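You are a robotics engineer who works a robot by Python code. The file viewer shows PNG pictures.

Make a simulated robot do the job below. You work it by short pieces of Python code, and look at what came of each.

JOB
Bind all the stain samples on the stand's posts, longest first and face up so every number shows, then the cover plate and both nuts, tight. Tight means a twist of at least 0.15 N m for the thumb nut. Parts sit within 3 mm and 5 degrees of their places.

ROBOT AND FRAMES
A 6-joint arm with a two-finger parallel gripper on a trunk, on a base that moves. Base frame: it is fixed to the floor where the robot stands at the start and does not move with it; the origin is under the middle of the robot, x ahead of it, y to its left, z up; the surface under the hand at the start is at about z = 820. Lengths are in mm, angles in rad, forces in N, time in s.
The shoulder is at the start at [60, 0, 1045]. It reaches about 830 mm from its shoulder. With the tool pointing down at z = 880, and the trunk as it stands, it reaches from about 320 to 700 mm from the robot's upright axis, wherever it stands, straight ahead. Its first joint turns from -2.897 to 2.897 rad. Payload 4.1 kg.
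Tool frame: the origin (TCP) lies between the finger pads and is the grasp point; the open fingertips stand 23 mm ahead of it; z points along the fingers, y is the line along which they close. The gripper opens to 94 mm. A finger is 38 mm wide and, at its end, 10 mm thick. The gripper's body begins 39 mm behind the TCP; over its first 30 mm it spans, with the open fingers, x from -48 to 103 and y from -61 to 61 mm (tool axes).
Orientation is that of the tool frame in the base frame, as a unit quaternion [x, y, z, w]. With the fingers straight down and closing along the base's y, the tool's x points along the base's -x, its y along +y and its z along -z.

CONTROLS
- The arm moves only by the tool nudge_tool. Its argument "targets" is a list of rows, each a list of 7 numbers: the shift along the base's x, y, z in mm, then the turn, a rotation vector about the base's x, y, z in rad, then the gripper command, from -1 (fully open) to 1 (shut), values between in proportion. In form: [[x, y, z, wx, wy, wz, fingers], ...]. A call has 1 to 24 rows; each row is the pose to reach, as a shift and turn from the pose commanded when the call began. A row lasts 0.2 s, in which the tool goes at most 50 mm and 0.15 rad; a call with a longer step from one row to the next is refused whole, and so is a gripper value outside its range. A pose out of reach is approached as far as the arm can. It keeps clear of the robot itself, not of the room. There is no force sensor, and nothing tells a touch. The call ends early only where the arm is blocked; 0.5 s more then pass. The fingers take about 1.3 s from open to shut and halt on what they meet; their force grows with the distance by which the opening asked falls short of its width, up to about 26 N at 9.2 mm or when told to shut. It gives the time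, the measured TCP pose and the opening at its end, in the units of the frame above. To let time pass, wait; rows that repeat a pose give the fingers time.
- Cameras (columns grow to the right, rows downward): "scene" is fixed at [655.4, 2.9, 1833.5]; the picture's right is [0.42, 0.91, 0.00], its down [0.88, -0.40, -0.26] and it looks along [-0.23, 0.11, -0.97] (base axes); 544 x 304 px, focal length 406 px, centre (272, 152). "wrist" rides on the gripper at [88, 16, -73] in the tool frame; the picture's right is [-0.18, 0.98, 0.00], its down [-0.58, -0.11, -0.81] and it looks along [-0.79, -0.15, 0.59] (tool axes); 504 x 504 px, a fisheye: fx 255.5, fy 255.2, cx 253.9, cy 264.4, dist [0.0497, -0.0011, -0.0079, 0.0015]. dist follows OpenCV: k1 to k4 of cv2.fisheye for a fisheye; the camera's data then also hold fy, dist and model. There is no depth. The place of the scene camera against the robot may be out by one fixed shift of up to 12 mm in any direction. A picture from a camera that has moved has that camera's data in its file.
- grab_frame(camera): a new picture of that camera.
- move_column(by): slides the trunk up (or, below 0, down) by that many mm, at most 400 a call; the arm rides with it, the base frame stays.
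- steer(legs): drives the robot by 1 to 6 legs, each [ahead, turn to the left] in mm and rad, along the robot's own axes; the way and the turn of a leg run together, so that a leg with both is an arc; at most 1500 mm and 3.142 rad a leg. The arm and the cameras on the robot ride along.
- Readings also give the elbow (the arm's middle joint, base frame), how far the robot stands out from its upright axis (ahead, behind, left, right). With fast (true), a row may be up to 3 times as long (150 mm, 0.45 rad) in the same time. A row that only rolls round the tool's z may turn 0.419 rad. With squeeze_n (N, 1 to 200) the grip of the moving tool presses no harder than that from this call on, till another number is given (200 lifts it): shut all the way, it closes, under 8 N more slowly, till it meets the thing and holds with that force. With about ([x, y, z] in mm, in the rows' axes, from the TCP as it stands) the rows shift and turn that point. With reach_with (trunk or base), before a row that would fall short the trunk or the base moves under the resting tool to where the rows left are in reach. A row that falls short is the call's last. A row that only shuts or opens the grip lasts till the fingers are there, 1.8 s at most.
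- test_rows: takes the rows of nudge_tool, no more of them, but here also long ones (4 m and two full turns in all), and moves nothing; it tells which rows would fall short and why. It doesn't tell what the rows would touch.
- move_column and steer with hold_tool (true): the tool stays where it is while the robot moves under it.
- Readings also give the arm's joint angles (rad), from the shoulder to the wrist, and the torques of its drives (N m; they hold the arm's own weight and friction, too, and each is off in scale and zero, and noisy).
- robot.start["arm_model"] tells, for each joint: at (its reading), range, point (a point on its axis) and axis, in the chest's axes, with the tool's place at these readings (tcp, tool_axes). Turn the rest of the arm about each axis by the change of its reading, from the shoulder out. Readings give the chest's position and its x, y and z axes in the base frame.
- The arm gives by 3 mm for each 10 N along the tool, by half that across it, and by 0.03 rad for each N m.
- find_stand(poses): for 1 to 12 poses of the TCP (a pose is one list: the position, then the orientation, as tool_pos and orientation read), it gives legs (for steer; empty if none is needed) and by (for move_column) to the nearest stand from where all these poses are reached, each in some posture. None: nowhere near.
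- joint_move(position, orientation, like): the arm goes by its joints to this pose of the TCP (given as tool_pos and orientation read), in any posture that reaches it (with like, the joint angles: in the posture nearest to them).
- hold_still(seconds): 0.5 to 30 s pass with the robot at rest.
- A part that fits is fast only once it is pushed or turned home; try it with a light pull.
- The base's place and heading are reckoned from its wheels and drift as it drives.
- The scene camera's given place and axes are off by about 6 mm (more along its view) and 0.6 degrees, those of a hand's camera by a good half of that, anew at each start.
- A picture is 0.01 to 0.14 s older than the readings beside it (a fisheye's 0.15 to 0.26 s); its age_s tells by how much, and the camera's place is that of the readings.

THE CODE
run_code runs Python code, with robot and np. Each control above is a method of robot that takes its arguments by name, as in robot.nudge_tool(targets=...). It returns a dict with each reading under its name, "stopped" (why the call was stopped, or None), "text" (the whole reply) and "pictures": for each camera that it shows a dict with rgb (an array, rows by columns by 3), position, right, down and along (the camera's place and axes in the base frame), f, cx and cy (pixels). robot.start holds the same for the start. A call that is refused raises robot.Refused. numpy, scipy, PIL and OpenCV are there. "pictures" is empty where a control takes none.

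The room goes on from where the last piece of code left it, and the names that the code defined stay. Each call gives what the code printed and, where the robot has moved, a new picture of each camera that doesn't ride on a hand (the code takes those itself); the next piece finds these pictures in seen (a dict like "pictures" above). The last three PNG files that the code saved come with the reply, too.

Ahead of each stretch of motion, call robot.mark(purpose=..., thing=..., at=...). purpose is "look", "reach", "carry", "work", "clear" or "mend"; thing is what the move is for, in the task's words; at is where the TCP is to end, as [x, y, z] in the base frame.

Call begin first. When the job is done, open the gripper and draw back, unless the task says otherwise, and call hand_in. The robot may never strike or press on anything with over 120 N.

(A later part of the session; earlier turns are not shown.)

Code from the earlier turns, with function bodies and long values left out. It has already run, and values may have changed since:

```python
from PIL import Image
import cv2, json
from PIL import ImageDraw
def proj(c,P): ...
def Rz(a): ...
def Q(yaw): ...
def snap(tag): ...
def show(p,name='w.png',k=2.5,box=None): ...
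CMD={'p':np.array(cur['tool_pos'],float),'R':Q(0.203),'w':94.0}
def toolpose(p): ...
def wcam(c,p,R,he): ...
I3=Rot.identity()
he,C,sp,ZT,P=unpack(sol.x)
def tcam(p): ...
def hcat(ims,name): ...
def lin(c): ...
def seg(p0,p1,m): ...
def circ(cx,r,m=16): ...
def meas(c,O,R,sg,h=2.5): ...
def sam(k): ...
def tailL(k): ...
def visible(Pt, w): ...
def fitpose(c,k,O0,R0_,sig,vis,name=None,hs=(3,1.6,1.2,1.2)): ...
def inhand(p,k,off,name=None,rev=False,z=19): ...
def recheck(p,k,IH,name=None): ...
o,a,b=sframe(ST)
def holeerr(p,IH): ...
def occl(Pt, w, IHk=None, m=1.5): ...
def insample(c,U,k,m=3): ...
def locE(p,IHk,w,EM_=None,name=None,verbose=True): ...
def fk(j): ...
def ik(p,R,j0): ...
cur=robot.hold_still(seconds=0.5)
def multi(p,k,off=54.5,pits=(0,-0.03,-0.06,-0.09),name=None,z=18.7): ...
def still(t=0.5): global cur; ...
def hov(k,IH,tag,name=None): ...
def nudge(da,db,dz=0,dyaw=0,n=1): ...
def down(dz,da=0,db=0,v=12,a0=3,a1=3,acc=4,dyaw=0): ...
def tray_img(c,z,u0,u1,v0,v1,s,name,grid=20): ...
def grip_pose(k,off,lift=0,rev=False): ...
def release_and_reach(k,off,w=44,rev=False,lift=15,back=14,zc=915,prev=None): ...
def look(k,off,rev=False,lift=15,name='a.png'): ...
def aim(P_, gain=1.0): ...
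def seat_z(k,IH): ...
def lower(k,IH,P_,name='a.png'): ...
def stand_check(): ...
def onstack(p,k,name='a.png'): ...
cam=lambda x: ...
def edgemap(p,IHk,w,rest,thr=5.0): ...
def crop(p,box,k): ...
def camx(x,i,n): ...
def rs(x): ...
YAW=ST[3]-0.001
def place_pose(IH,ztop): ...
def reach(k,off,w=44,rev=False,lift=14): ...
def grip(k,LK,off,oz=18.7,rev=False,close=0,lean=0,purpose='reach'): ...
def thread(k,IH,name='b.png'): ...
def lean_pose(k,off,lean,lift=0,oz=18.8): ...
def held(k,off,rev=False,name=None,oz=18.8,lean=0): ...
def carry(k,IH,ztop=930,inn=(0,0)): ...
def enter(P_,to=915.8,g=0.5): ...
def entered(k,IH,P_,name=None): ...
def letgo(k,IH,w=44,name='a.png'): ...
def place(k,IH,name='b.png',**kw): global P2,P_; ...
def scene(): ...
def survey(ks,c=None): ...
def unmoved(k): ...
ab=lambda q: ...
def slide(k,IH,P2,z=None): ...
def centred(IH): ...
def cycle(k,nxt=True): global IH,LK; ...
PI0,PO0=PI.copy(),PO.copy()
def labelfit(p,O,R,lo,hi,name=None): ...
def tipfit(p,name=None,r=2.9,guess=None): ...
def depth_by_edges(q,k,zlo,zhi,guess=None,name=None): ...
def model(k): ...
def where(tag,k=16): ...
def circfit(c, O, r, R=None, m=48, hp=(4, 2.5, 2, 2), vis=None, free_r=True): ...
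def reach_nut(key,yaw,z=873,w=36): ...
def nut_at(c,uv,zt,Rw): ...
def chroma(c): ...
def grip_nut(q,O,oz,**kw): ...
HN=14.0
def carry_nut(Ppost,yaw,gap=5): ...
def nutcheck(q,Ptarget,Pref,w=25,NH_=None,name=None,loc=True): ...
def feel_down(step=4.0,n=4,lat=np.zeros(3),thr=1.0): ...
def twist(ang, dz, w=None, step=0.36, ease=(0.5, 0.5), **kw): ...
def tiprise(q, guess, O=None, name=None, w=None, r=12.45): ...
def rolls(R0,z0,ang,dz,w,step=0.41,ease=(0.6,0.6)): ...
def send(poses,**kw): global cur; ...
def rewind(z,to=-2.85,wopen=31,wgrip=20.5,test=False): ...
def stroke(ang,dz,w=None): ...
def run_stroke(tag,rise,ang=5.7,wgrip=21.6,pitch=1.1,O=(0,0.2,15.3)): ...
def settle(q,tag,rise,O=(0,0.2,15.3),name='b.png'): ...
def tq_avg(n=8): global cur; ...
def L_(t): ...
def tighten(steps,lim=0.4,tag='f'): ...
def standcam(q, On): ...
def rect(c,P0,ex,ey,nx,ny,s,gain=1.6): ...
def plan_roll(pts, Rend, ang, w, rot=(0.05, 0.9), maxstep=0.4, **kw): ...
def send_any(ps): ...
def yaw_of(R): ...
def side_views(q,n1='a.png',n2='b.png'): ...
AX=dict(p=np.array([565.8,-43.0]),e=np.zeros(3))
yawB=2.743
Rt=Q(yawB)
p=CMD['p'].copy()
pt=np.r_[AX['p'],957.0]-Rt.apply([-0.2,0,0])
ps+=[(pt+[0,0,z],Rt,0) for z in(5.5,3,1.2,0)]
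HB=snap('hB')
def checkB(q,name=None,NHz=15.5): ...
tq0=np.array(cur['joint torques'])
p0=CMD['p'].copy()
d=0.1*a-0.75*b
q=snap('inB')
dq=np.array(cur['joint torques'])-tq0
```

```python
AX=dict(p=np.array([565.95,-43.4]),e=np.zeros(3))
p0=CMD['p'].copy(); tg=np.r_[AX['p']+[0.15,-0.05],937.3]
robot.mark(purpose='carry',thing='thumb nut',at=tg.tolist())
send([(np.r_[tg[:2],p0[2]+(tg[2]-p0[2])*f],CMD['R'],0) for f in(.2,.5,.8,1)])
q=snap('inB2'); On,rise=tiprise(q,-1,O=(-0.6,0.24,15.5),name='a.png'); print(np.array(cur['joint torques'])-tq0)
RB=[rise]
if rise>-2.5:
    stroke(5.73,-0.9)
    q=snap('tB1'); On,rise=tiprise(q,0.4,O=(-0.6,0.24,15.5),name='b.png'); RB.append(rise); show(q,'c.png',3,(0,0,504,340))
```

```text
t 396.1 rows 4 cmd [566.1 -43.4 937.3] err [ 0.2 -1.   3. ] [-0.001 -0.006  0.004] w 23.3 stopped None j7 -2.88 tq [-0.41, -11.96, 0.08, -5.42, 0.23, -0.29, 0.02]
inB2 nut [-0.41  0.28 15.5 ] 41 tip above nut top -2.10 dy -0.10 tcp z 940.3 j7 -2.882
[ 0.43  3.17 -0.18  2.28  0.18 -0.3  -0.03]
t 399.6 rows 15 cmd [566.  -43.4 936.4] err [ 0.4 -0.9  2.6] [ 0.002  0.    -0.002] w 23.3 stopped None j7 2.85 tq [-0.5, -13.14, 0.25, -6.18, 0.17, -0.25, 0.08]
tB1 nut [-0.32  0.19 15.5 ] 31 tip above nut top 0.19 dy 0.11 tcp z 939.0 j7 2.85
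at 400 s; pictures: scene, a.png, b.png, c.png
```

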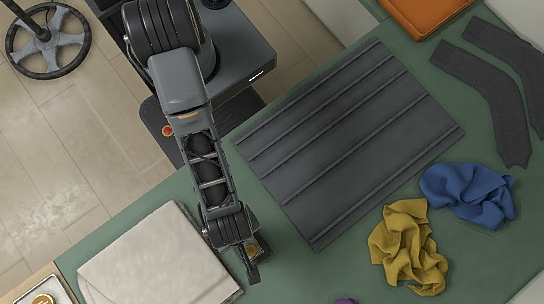

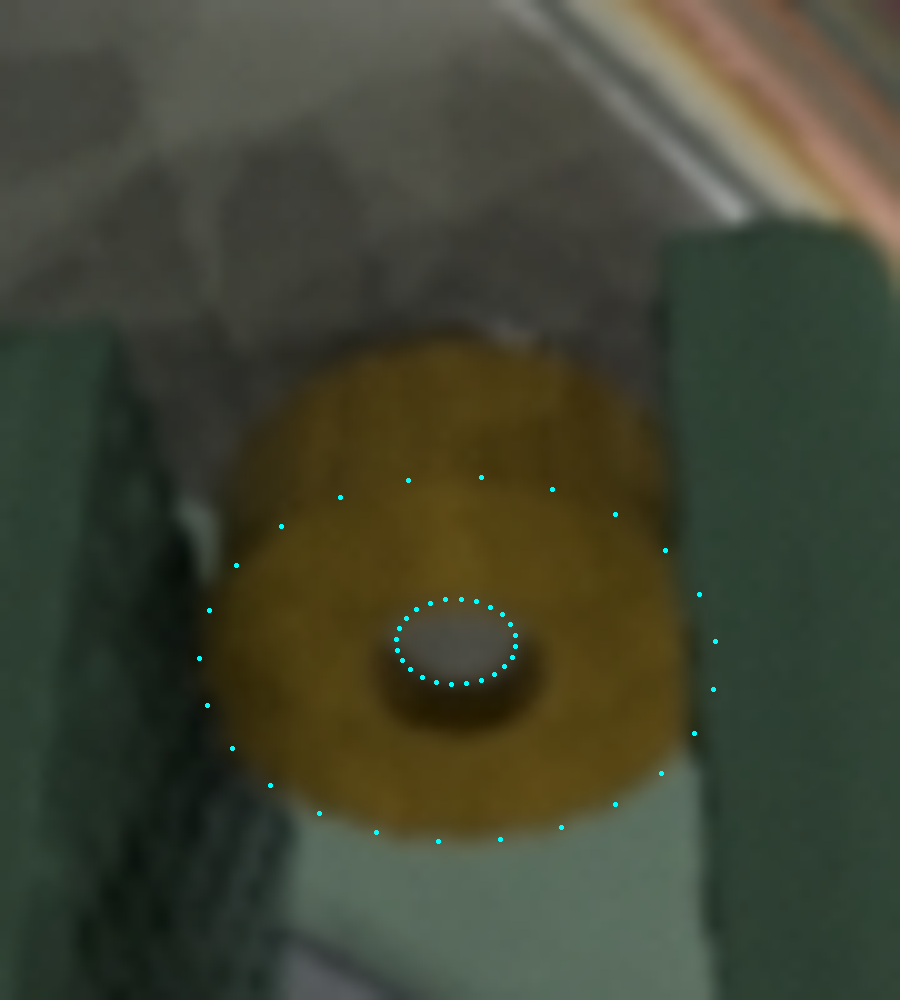

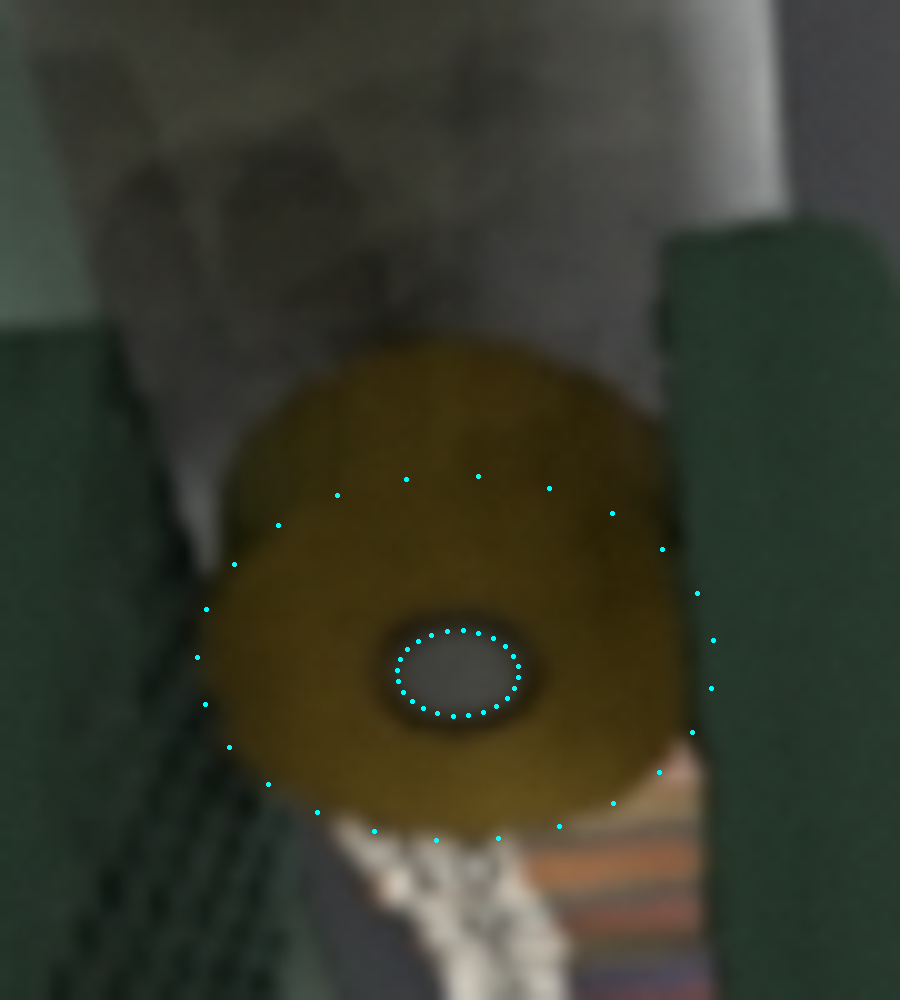

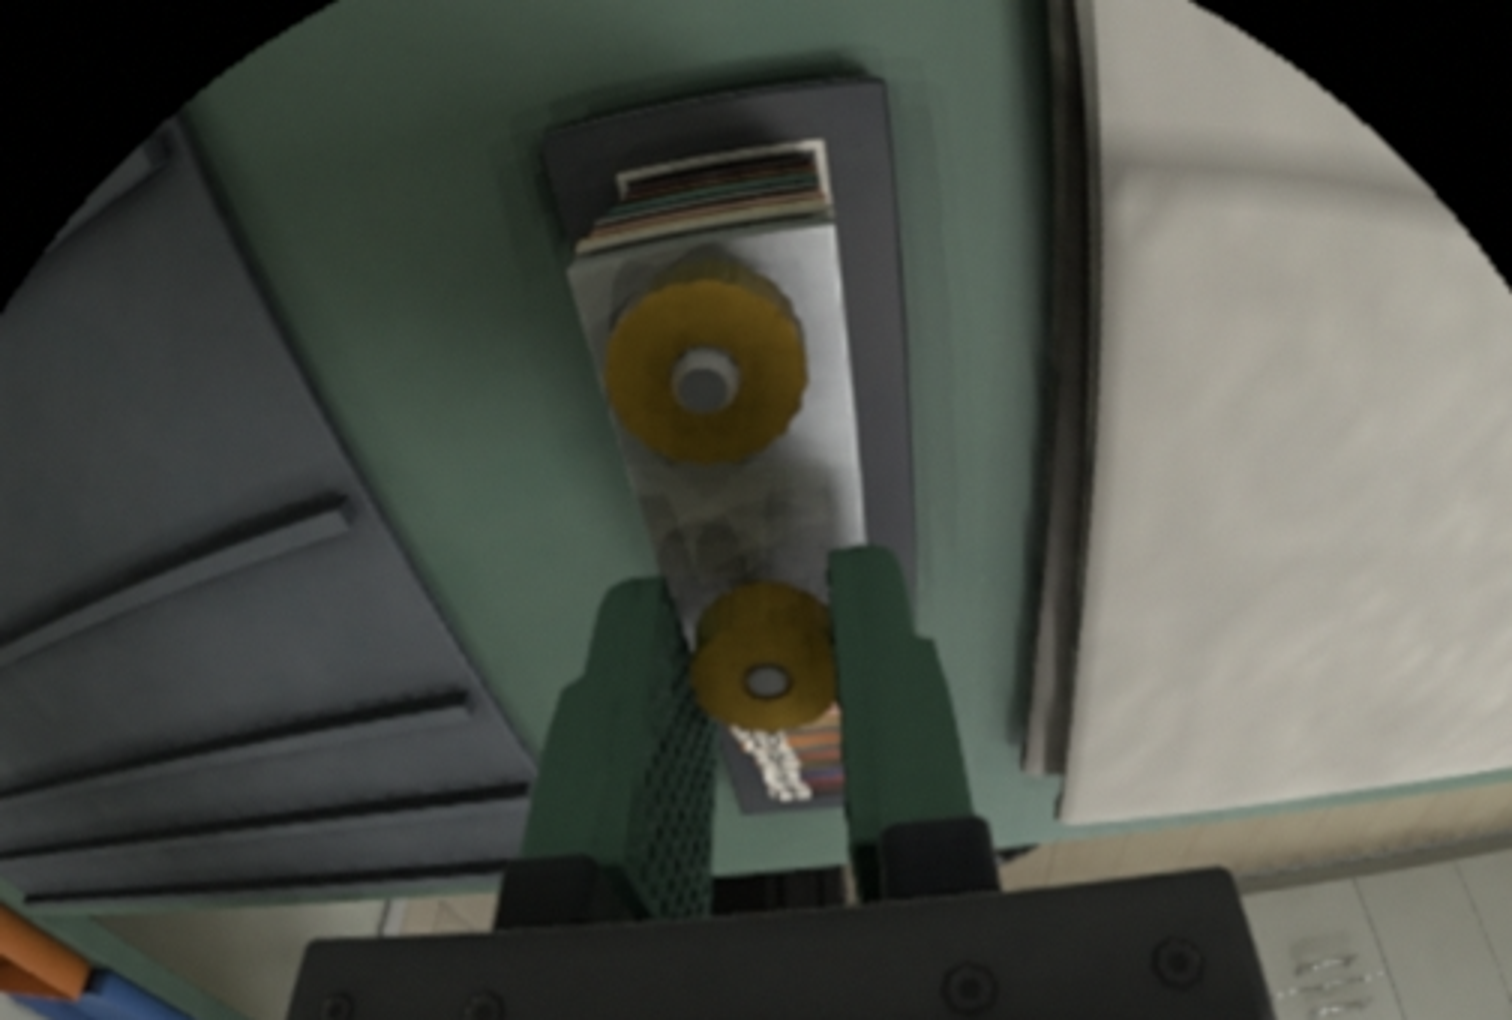

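```python
def rewind2(z,to=-2.85,wopen=31,wgrip=20.5,unload=0):
    ang=to-cur['joint angles'][6]; p=CMD['p']+[0,0,unload]
    ps=([(p,CMD['R'],CMD['w'])] if unload else [])+[(p,CMD['R'],wopen)]+rolls(CMD['R'],p[2],ang,z-p[2],wopen)
    ps+=[(ps[-1][0],ps[-1][1],wgrip)]
    robot.mark(purpose='reach',thing='thumb nut',at=ps[-1][0].tolist()); send(ps)
for i in(2,3,4):
    if i==2: rewind2(938.4,unload=2.0)
    else: rewind2(CMD['p'][2]+0.3)
    stroke(5.7,-1.45)
    tq=cur['joint torques'][6]; q=snap('tB%d'%i); On,rise=tiprise(q,RB[-1]+1.1,O=(-0.4,0.2,15.0),name='b.png'); RB.append(rise)
    if tq>0.22 or rise-RB[-2]<0.6: break
show(q,'a.png',3,(0,0,504,340))
```

```text
t 404.4 rows 18 cmd [566.  -43.4 938.4] err [ 0.9 -1.4  0.2] [ 0.006  0.001 -0.003] w 23.9 stopped None j7 -2.85 tq [0.24, -15.08, 0.31, -6.97, -0.18, 0.14, 0.03]
t 407.8 rows 15 cmd [566.  -43.4 937. ] err [1.5 0.7 1.6] [ 0.004 -0.004  0.002] w 23.9 stopped None j7 2.85 tq [0.46, -14.47, 0.4, -6.71, -0.21, 0.25, 0.15]
tB2 nut [-0.83  0.03 15.  ] 42 tip above nut top 0.97 dy 0.20 tcp z 938.5 j7 2.848
t 412.4 rows 17 cmd [566.  -43.4 937.2] err [-0.4 -1.3  0.5] [ 0.003  0.003 -0.001] w 24.4 stopped None j7 -2.85 tq [-1.02, -15.14, 0.38, -7.35, 0.12, 0.04, 0.09]
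t 415.8 rows 15 cmd [566.  -43.4 935.8] err [-0.5 -0.3  0.4] [ 0.002 -0.002 -0.   ] w 24.3 stopped None j7 2.85 tq [0.06, -14.67, 0.3, -8.64, -0.01, -0.37, 0.1]
tB3 nut [ 0.2   0.07 15.  ] 42 tip above nut top 2.35 dy -0.01 tcp z 936.2 j7 2.854
t 421.0 rows 17 cmd [566.  -43.4 936.1] err [-0.2 -0.2  0. ] [-0.    -0.002 -0.001] w 24.4 stopped None j7 -2.85 tq [-0.55, -15.27, 0.48, -6.82, 0.13, -0.04, 0.04]
t 424.4 rows 15 cmd [566.  -43.4 934.6] err [ 1.5 -0.1  0.8] [ 0.002  0.    -0.   ] w 24.4 stopped None j7 2.85 tq [-0.76, -15.01, 0.12, -7.09, 0.06, 0.06, 0.07]
tB4 nut [-0.08  0.12 15.  ] 41 tip above nut top 3.44 dy -0.04 tcp z 935.4 j7 2.85
at 424 s; pictures: scene, b.png, a.png
```

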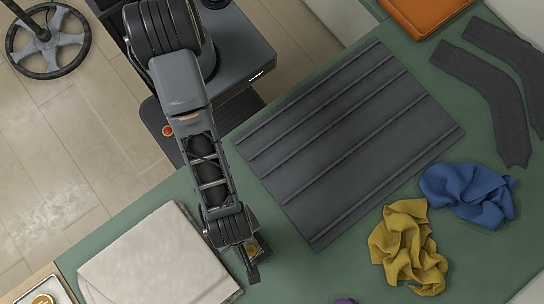

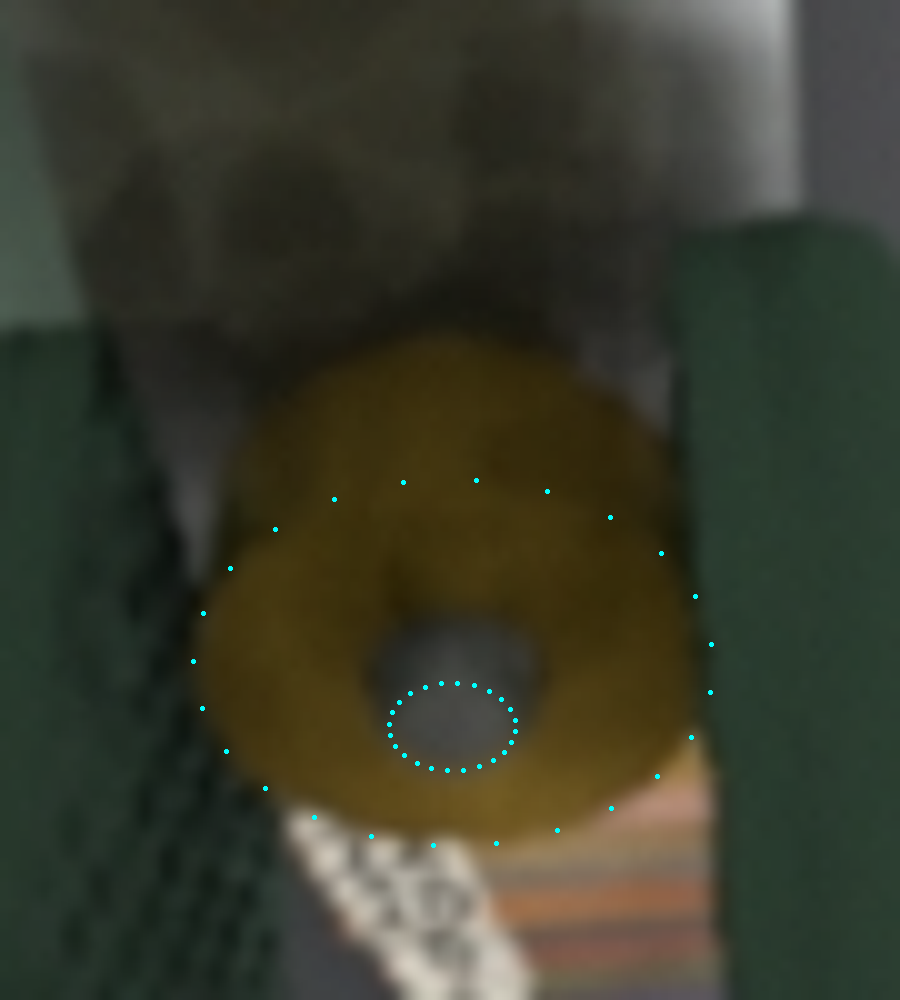

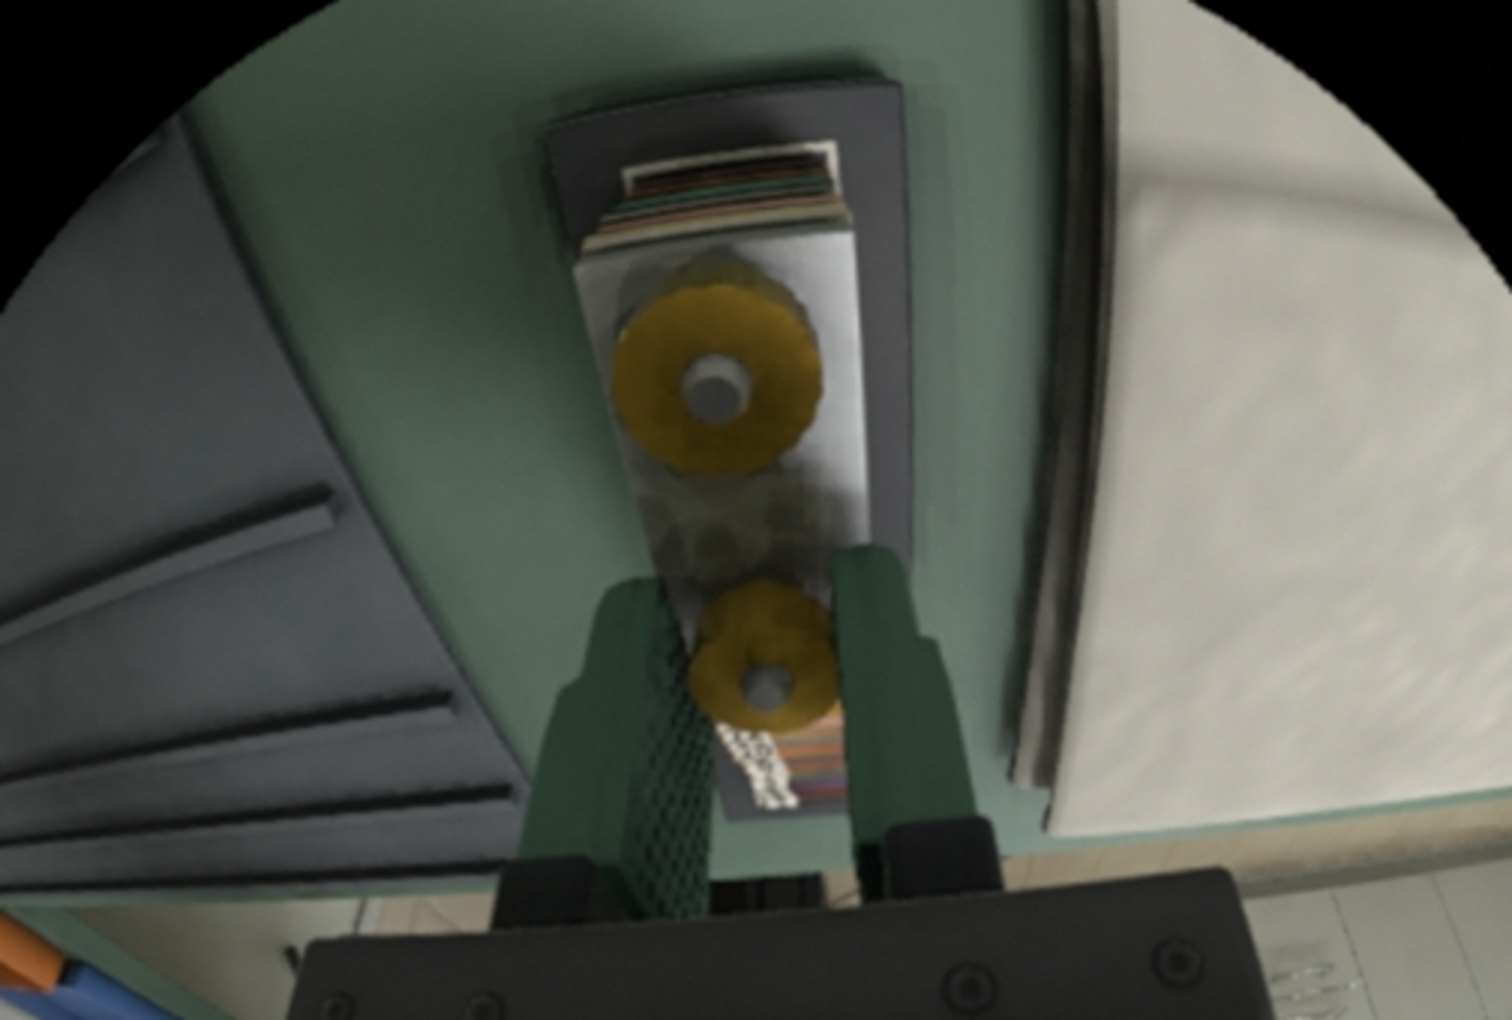

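```python
rewind2(CMD['p'][2]+0.2,wgrip=0)
TQ=[]; PS=[]
for i,ang in enumerate((2.2,0.7,0.7,0.7,0.7,0.7)):
    stroke(ang,-0.2*ang if i<2 else -0.03); TQ.append(cur['joint torques'][6]); PS.append(snap('fB%d'%i))
    if sum(t>0.27 for t in TQ)>=2: break
print(TQ)
still(); q=snap('fB'); print(cur['joint torques']); On,rise=tiprise(q,3.0,O=(-0.4,0.2,15.0),name='b.png'); show(q,'a.png',3,(0,0,504,340))
```

```text
t 429.4 rows 17 cmd [566.  -43.4 934.8] err [1.3 0.  0.8] [-0.    -0.     0.004] w 24.0 stopped None j7 -2.85 tq [-0.38, -14.87, 0.47, -7.3, 0.08, 0.02, 0.11]
t 431.3 rows 7 cmd [566.  -43.4 934.4] err [ 0.9  0.9 -0.3] [-0.001 -0.002  0.003] w 24.0 stopped None j7 -0.65 tq [-1.5, -13.74, 0.42, -6.38, 0.45, 0.01, 0.09]
t 432.3 rows 3 cmd [566.  -43.4 934.3] err [ 1.4  0.4 -0.5] [-0.006  0.001  0.001] w 23.8 stopped None j7 0.06 tq [-2.31, -14.58, 0.27, -7.1, 0.63, 0.07, 0.26]
t 433.3 rows 3 cmd [566.  -43.4 934.2] err [-0.1 -0.7 -0.1] [-0.004 -0.     0.002] w 23.7 stopped None j7 0.75 tq [0.03, -14.94, 0.45, -7.76, 0.2, -0.07, 0.13]
t 434.2 rows 3 cmd [566.  -43.4 934.2] err [ 0.  -1.  -0.3] [-0.003  0.006  0.001] w 23.8 stopped None j7 1.45 tq [-0.35, -15.17, 0.15, -8.46, 0.36, -0.52, 0.35]
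t 435.3 rows 3 cmd [566.  -43.4 934.2] err [-0.4 -1.  -0.3] [-0.001  0.006  0.004] w 24.0 stopped None j7 2.15 tq [-0.76, -15.02, 0.2, -7.53, 0.16, 0.0, 0.25]
t 436.3 rows 3 cmd [566.  -43.4 934.1] err [ 1.  -1.5 -0.6] [ 0.002  0.    -0.   ] w 23.6 stopped None j7 2.85 tq [0.68, -14.96, 0.18, -7.82, -0.31, -0.21, 0.14]
[0.09, 0.26, 0.13, 0.35, 0.25, 0.14]
[-0.09, -15.07, 0.46, -8.3, -0.14, -0.47, 0.08]
fB nut [-0.35  0.02 15.  ] 41 tip above nut top 4.01 dy 0.17 tcp z 933.5 j7 2.852
at 437 s; pictures: scene, b.png, a.png
```

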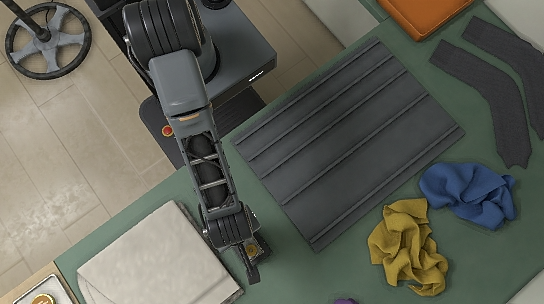

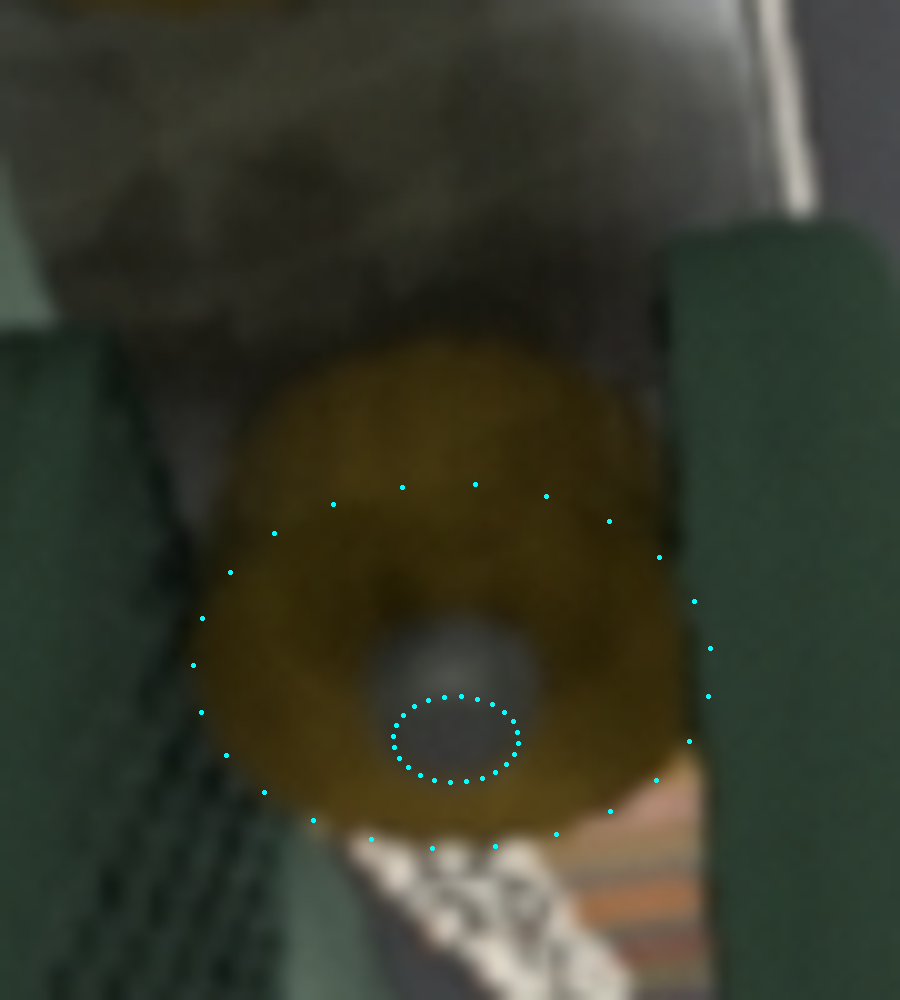

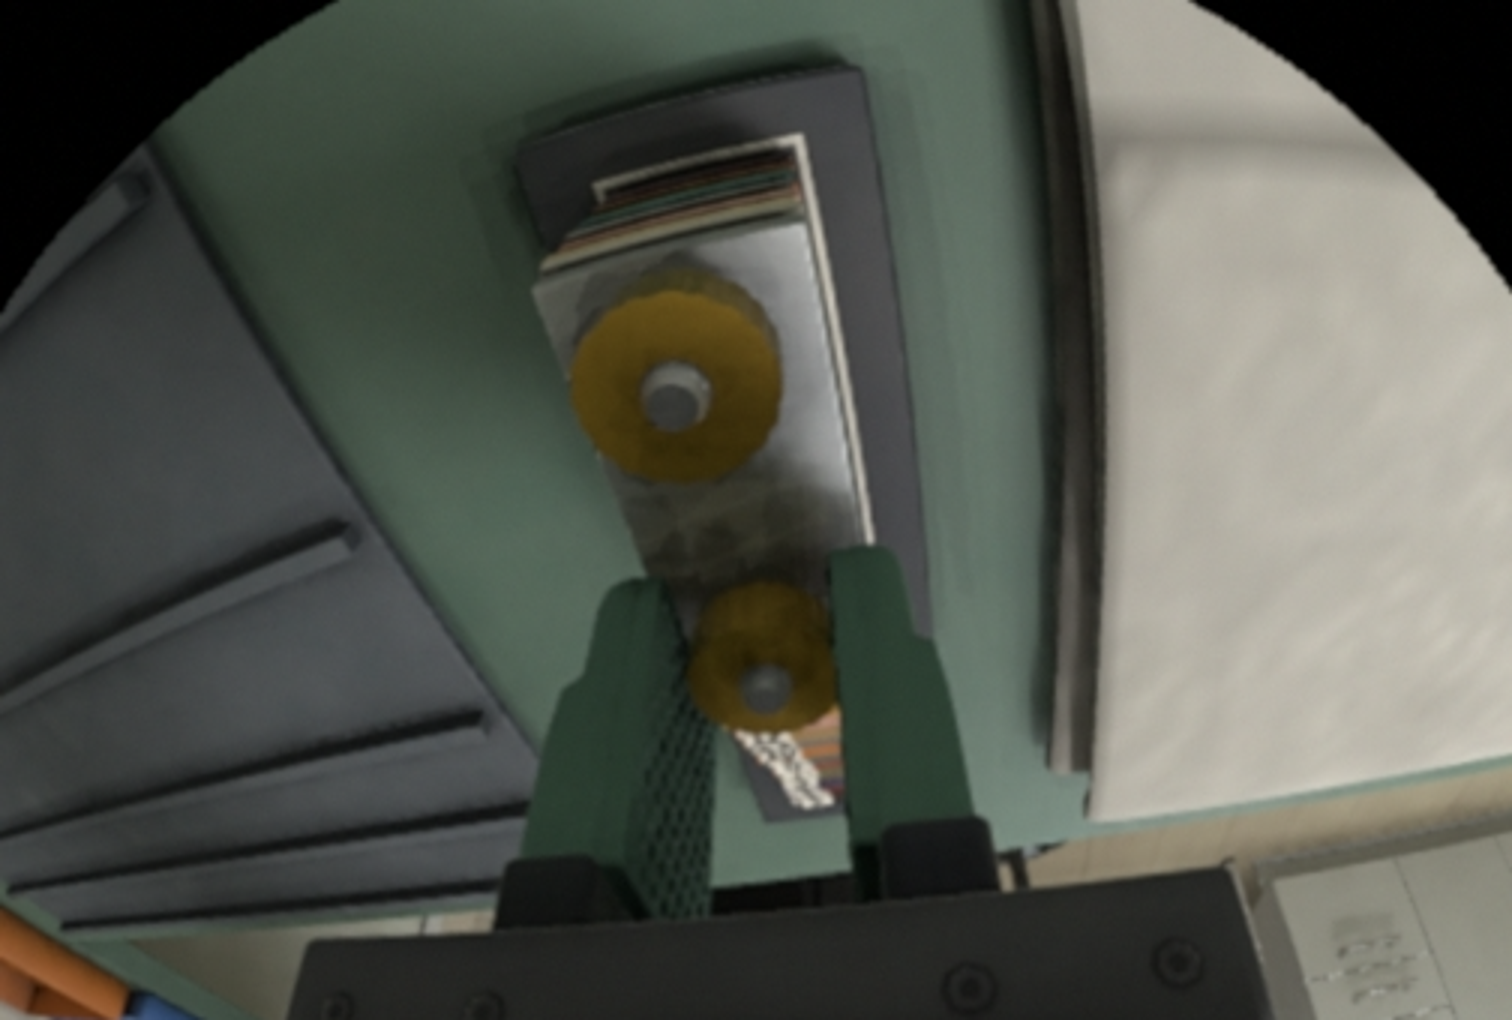

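```python
pg=np.r_[PI0[:2]-115*a[:2],1000.]; Rg=Q(YAW)
robot.mark(purpose='clear',thing='thumb nut',at=pg.tolist())
send([(CMD['p'].copy(),CMD['R'],34)])
p=CMD['p'].copy(); ang=-((YAW-yaw_of(CMD['R']))%(2*np.pi))
ps=plan_roll([np.r_[p[:2],990],pg],Rg,ang,60,rot=(0.2,1.0),r=28,a0=8,a1=4,acc=8,v=22,wf=(0.3,1))
print([(np.round(x[0]).tolist(),x[2]) for x in ps]); print(send(ps,test=True))
send(ps,fast=True); still(); FN=snap('final'); show(FN,'a.png',3,(0,0,504,340))
pa,Ra=toolpose(FN); c=wcam(FN,pa,Ra,he)
# top view of the stair of tags
S=9; U,V=np.meshgrid(np.arange(-160,75,1/S),np.arange(32,-32,-1/S)); Z=np.clip(836+4*np.ceil((U+146)/8),836,899); Z=np.where(U>-14,903.5,Z)
G=np.r_[PI0[:2],0]+U[...,None]*a+V[...,None]*b+Z[...,None]*np.array([0,0,1.]); uv=proj(c,G).astype(np.float32)
Image.fromarray(cv2.remap(np.ascontiguousarray(FN['rgb']),uv[...,0],uv[...,1],cv2.INTER_CUBIC)).rotate(-90,expand=True).save('b.png')
```

```text
t 437.5 rows 1 cmd [566.  -43.4 934.1] err [ 1.4 -2.4 -1.7] [-0.     0.002 -0.006] w 34.3 stopped None j7 2.85 tq [-0.87, -14.97, 0.44, -6.89, 0.06, -0.04, 0.03]
[([566.0, -43.0, 940.0], 34), ([566.0, -43.0, 950.0], 34), ([566.0, -43.0, 965.0], 34), ([562.0, -44.0, 980.0], 34), ([551.0, -46.0, 989.0], 60), ([537.0, -49.0, 993.0], 60), ([522.0, -52.0, 994.0], 60), ([507.0, -55.0, 995.0], 60), ([493.0, -57.0, 997.0], 60), ([478.0, -60.0, 998.0], 60), ([465.0, -63.0, 999.0], 60), ([457.0, -64.0, 1000.0], 60), ([454.0, -65.0, 1000.0], 60)]
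every row is in reach
t 440.6 rows 13 cmd [ 454.2  -64.9 1000. ] err [-0.5 -1.8 -0.1] [ 0.001 -0.008  0.003] w 59.6 stopped None j7 -0.43 tq [-0.31, -9.44, 0.4, -7.74, 0.03, 0.04, 0.07]
at 441 s; pictures: scene, a.png
```

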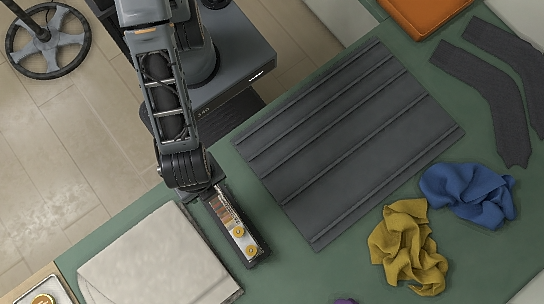

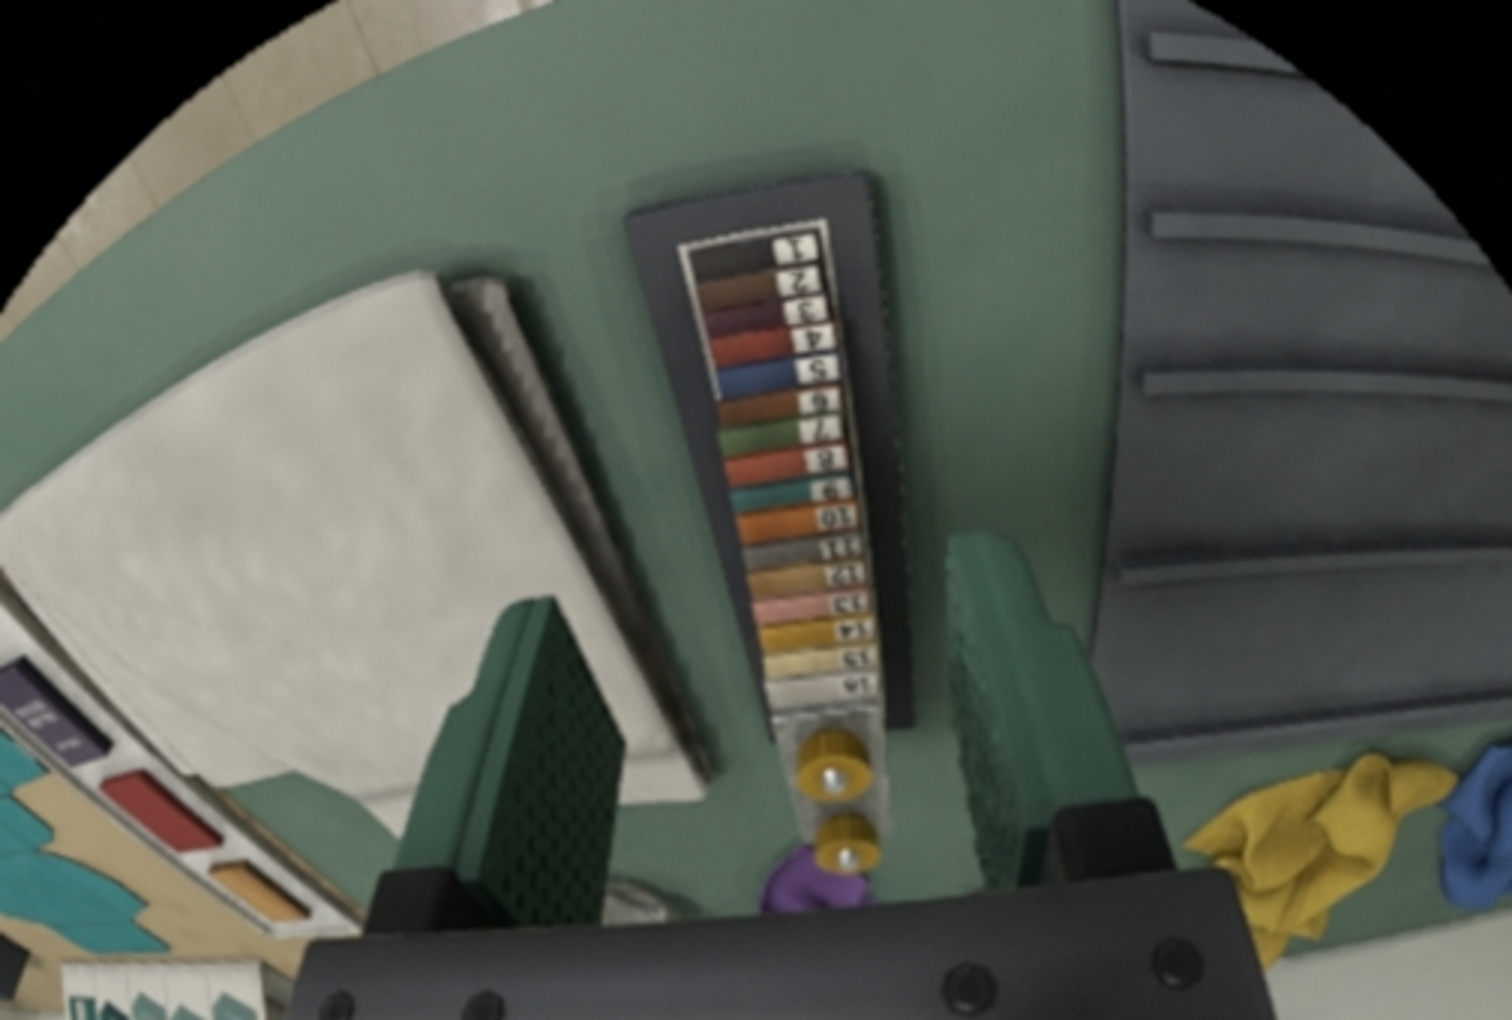

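```python
stand_check()
s0=robot.start['pictures']['scene']['rgb']; s1=robot.grab_frame(camera='scene')['pictures']['scene']['rgb']
W_=Image.new('RGB',(1088,1216)); W_.paste(Image.fromarray(s0).resize((1088,608),Image.BICUBIC),(0,0)); W_.paste(Image.fromarray(s1).resize((1088,608),Image.BICUBIC),(0,608)); W_.save('a.png')
Image.fromarray(FN['rgb']).crop((200,50,320,300)).resize((600,1250),Image.BICUBIC).rotate(180).save('c.png')
```

```text
stand shift a,b -0.15 0.23 0.839
at 441 s; pictures: a.png, c.png
```

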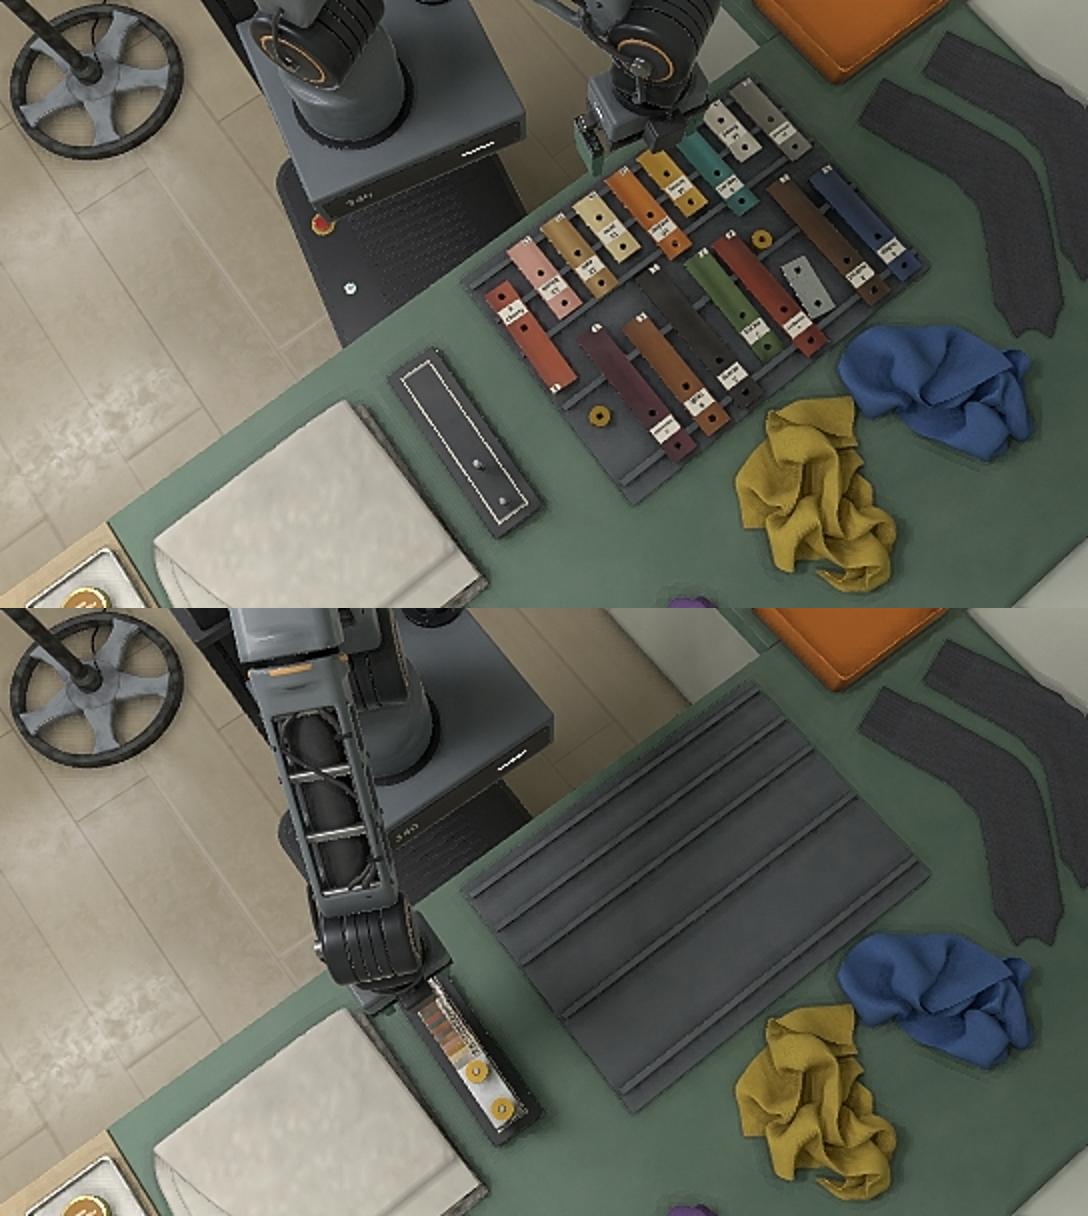

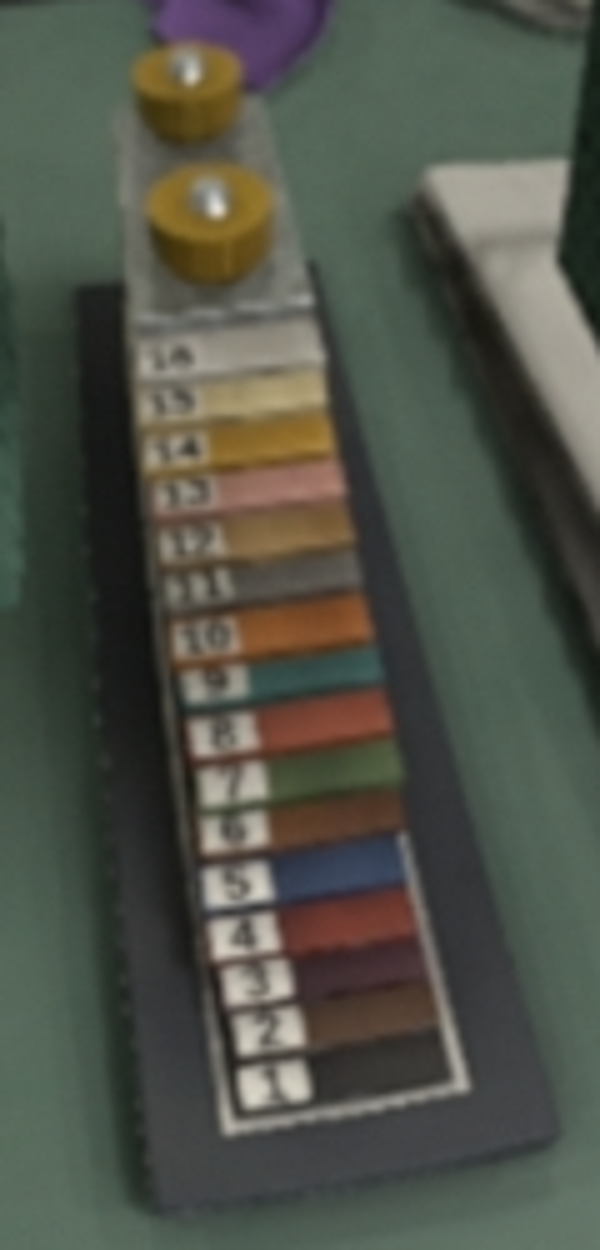

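Request:
hand_in()

```text
Handed in.
```

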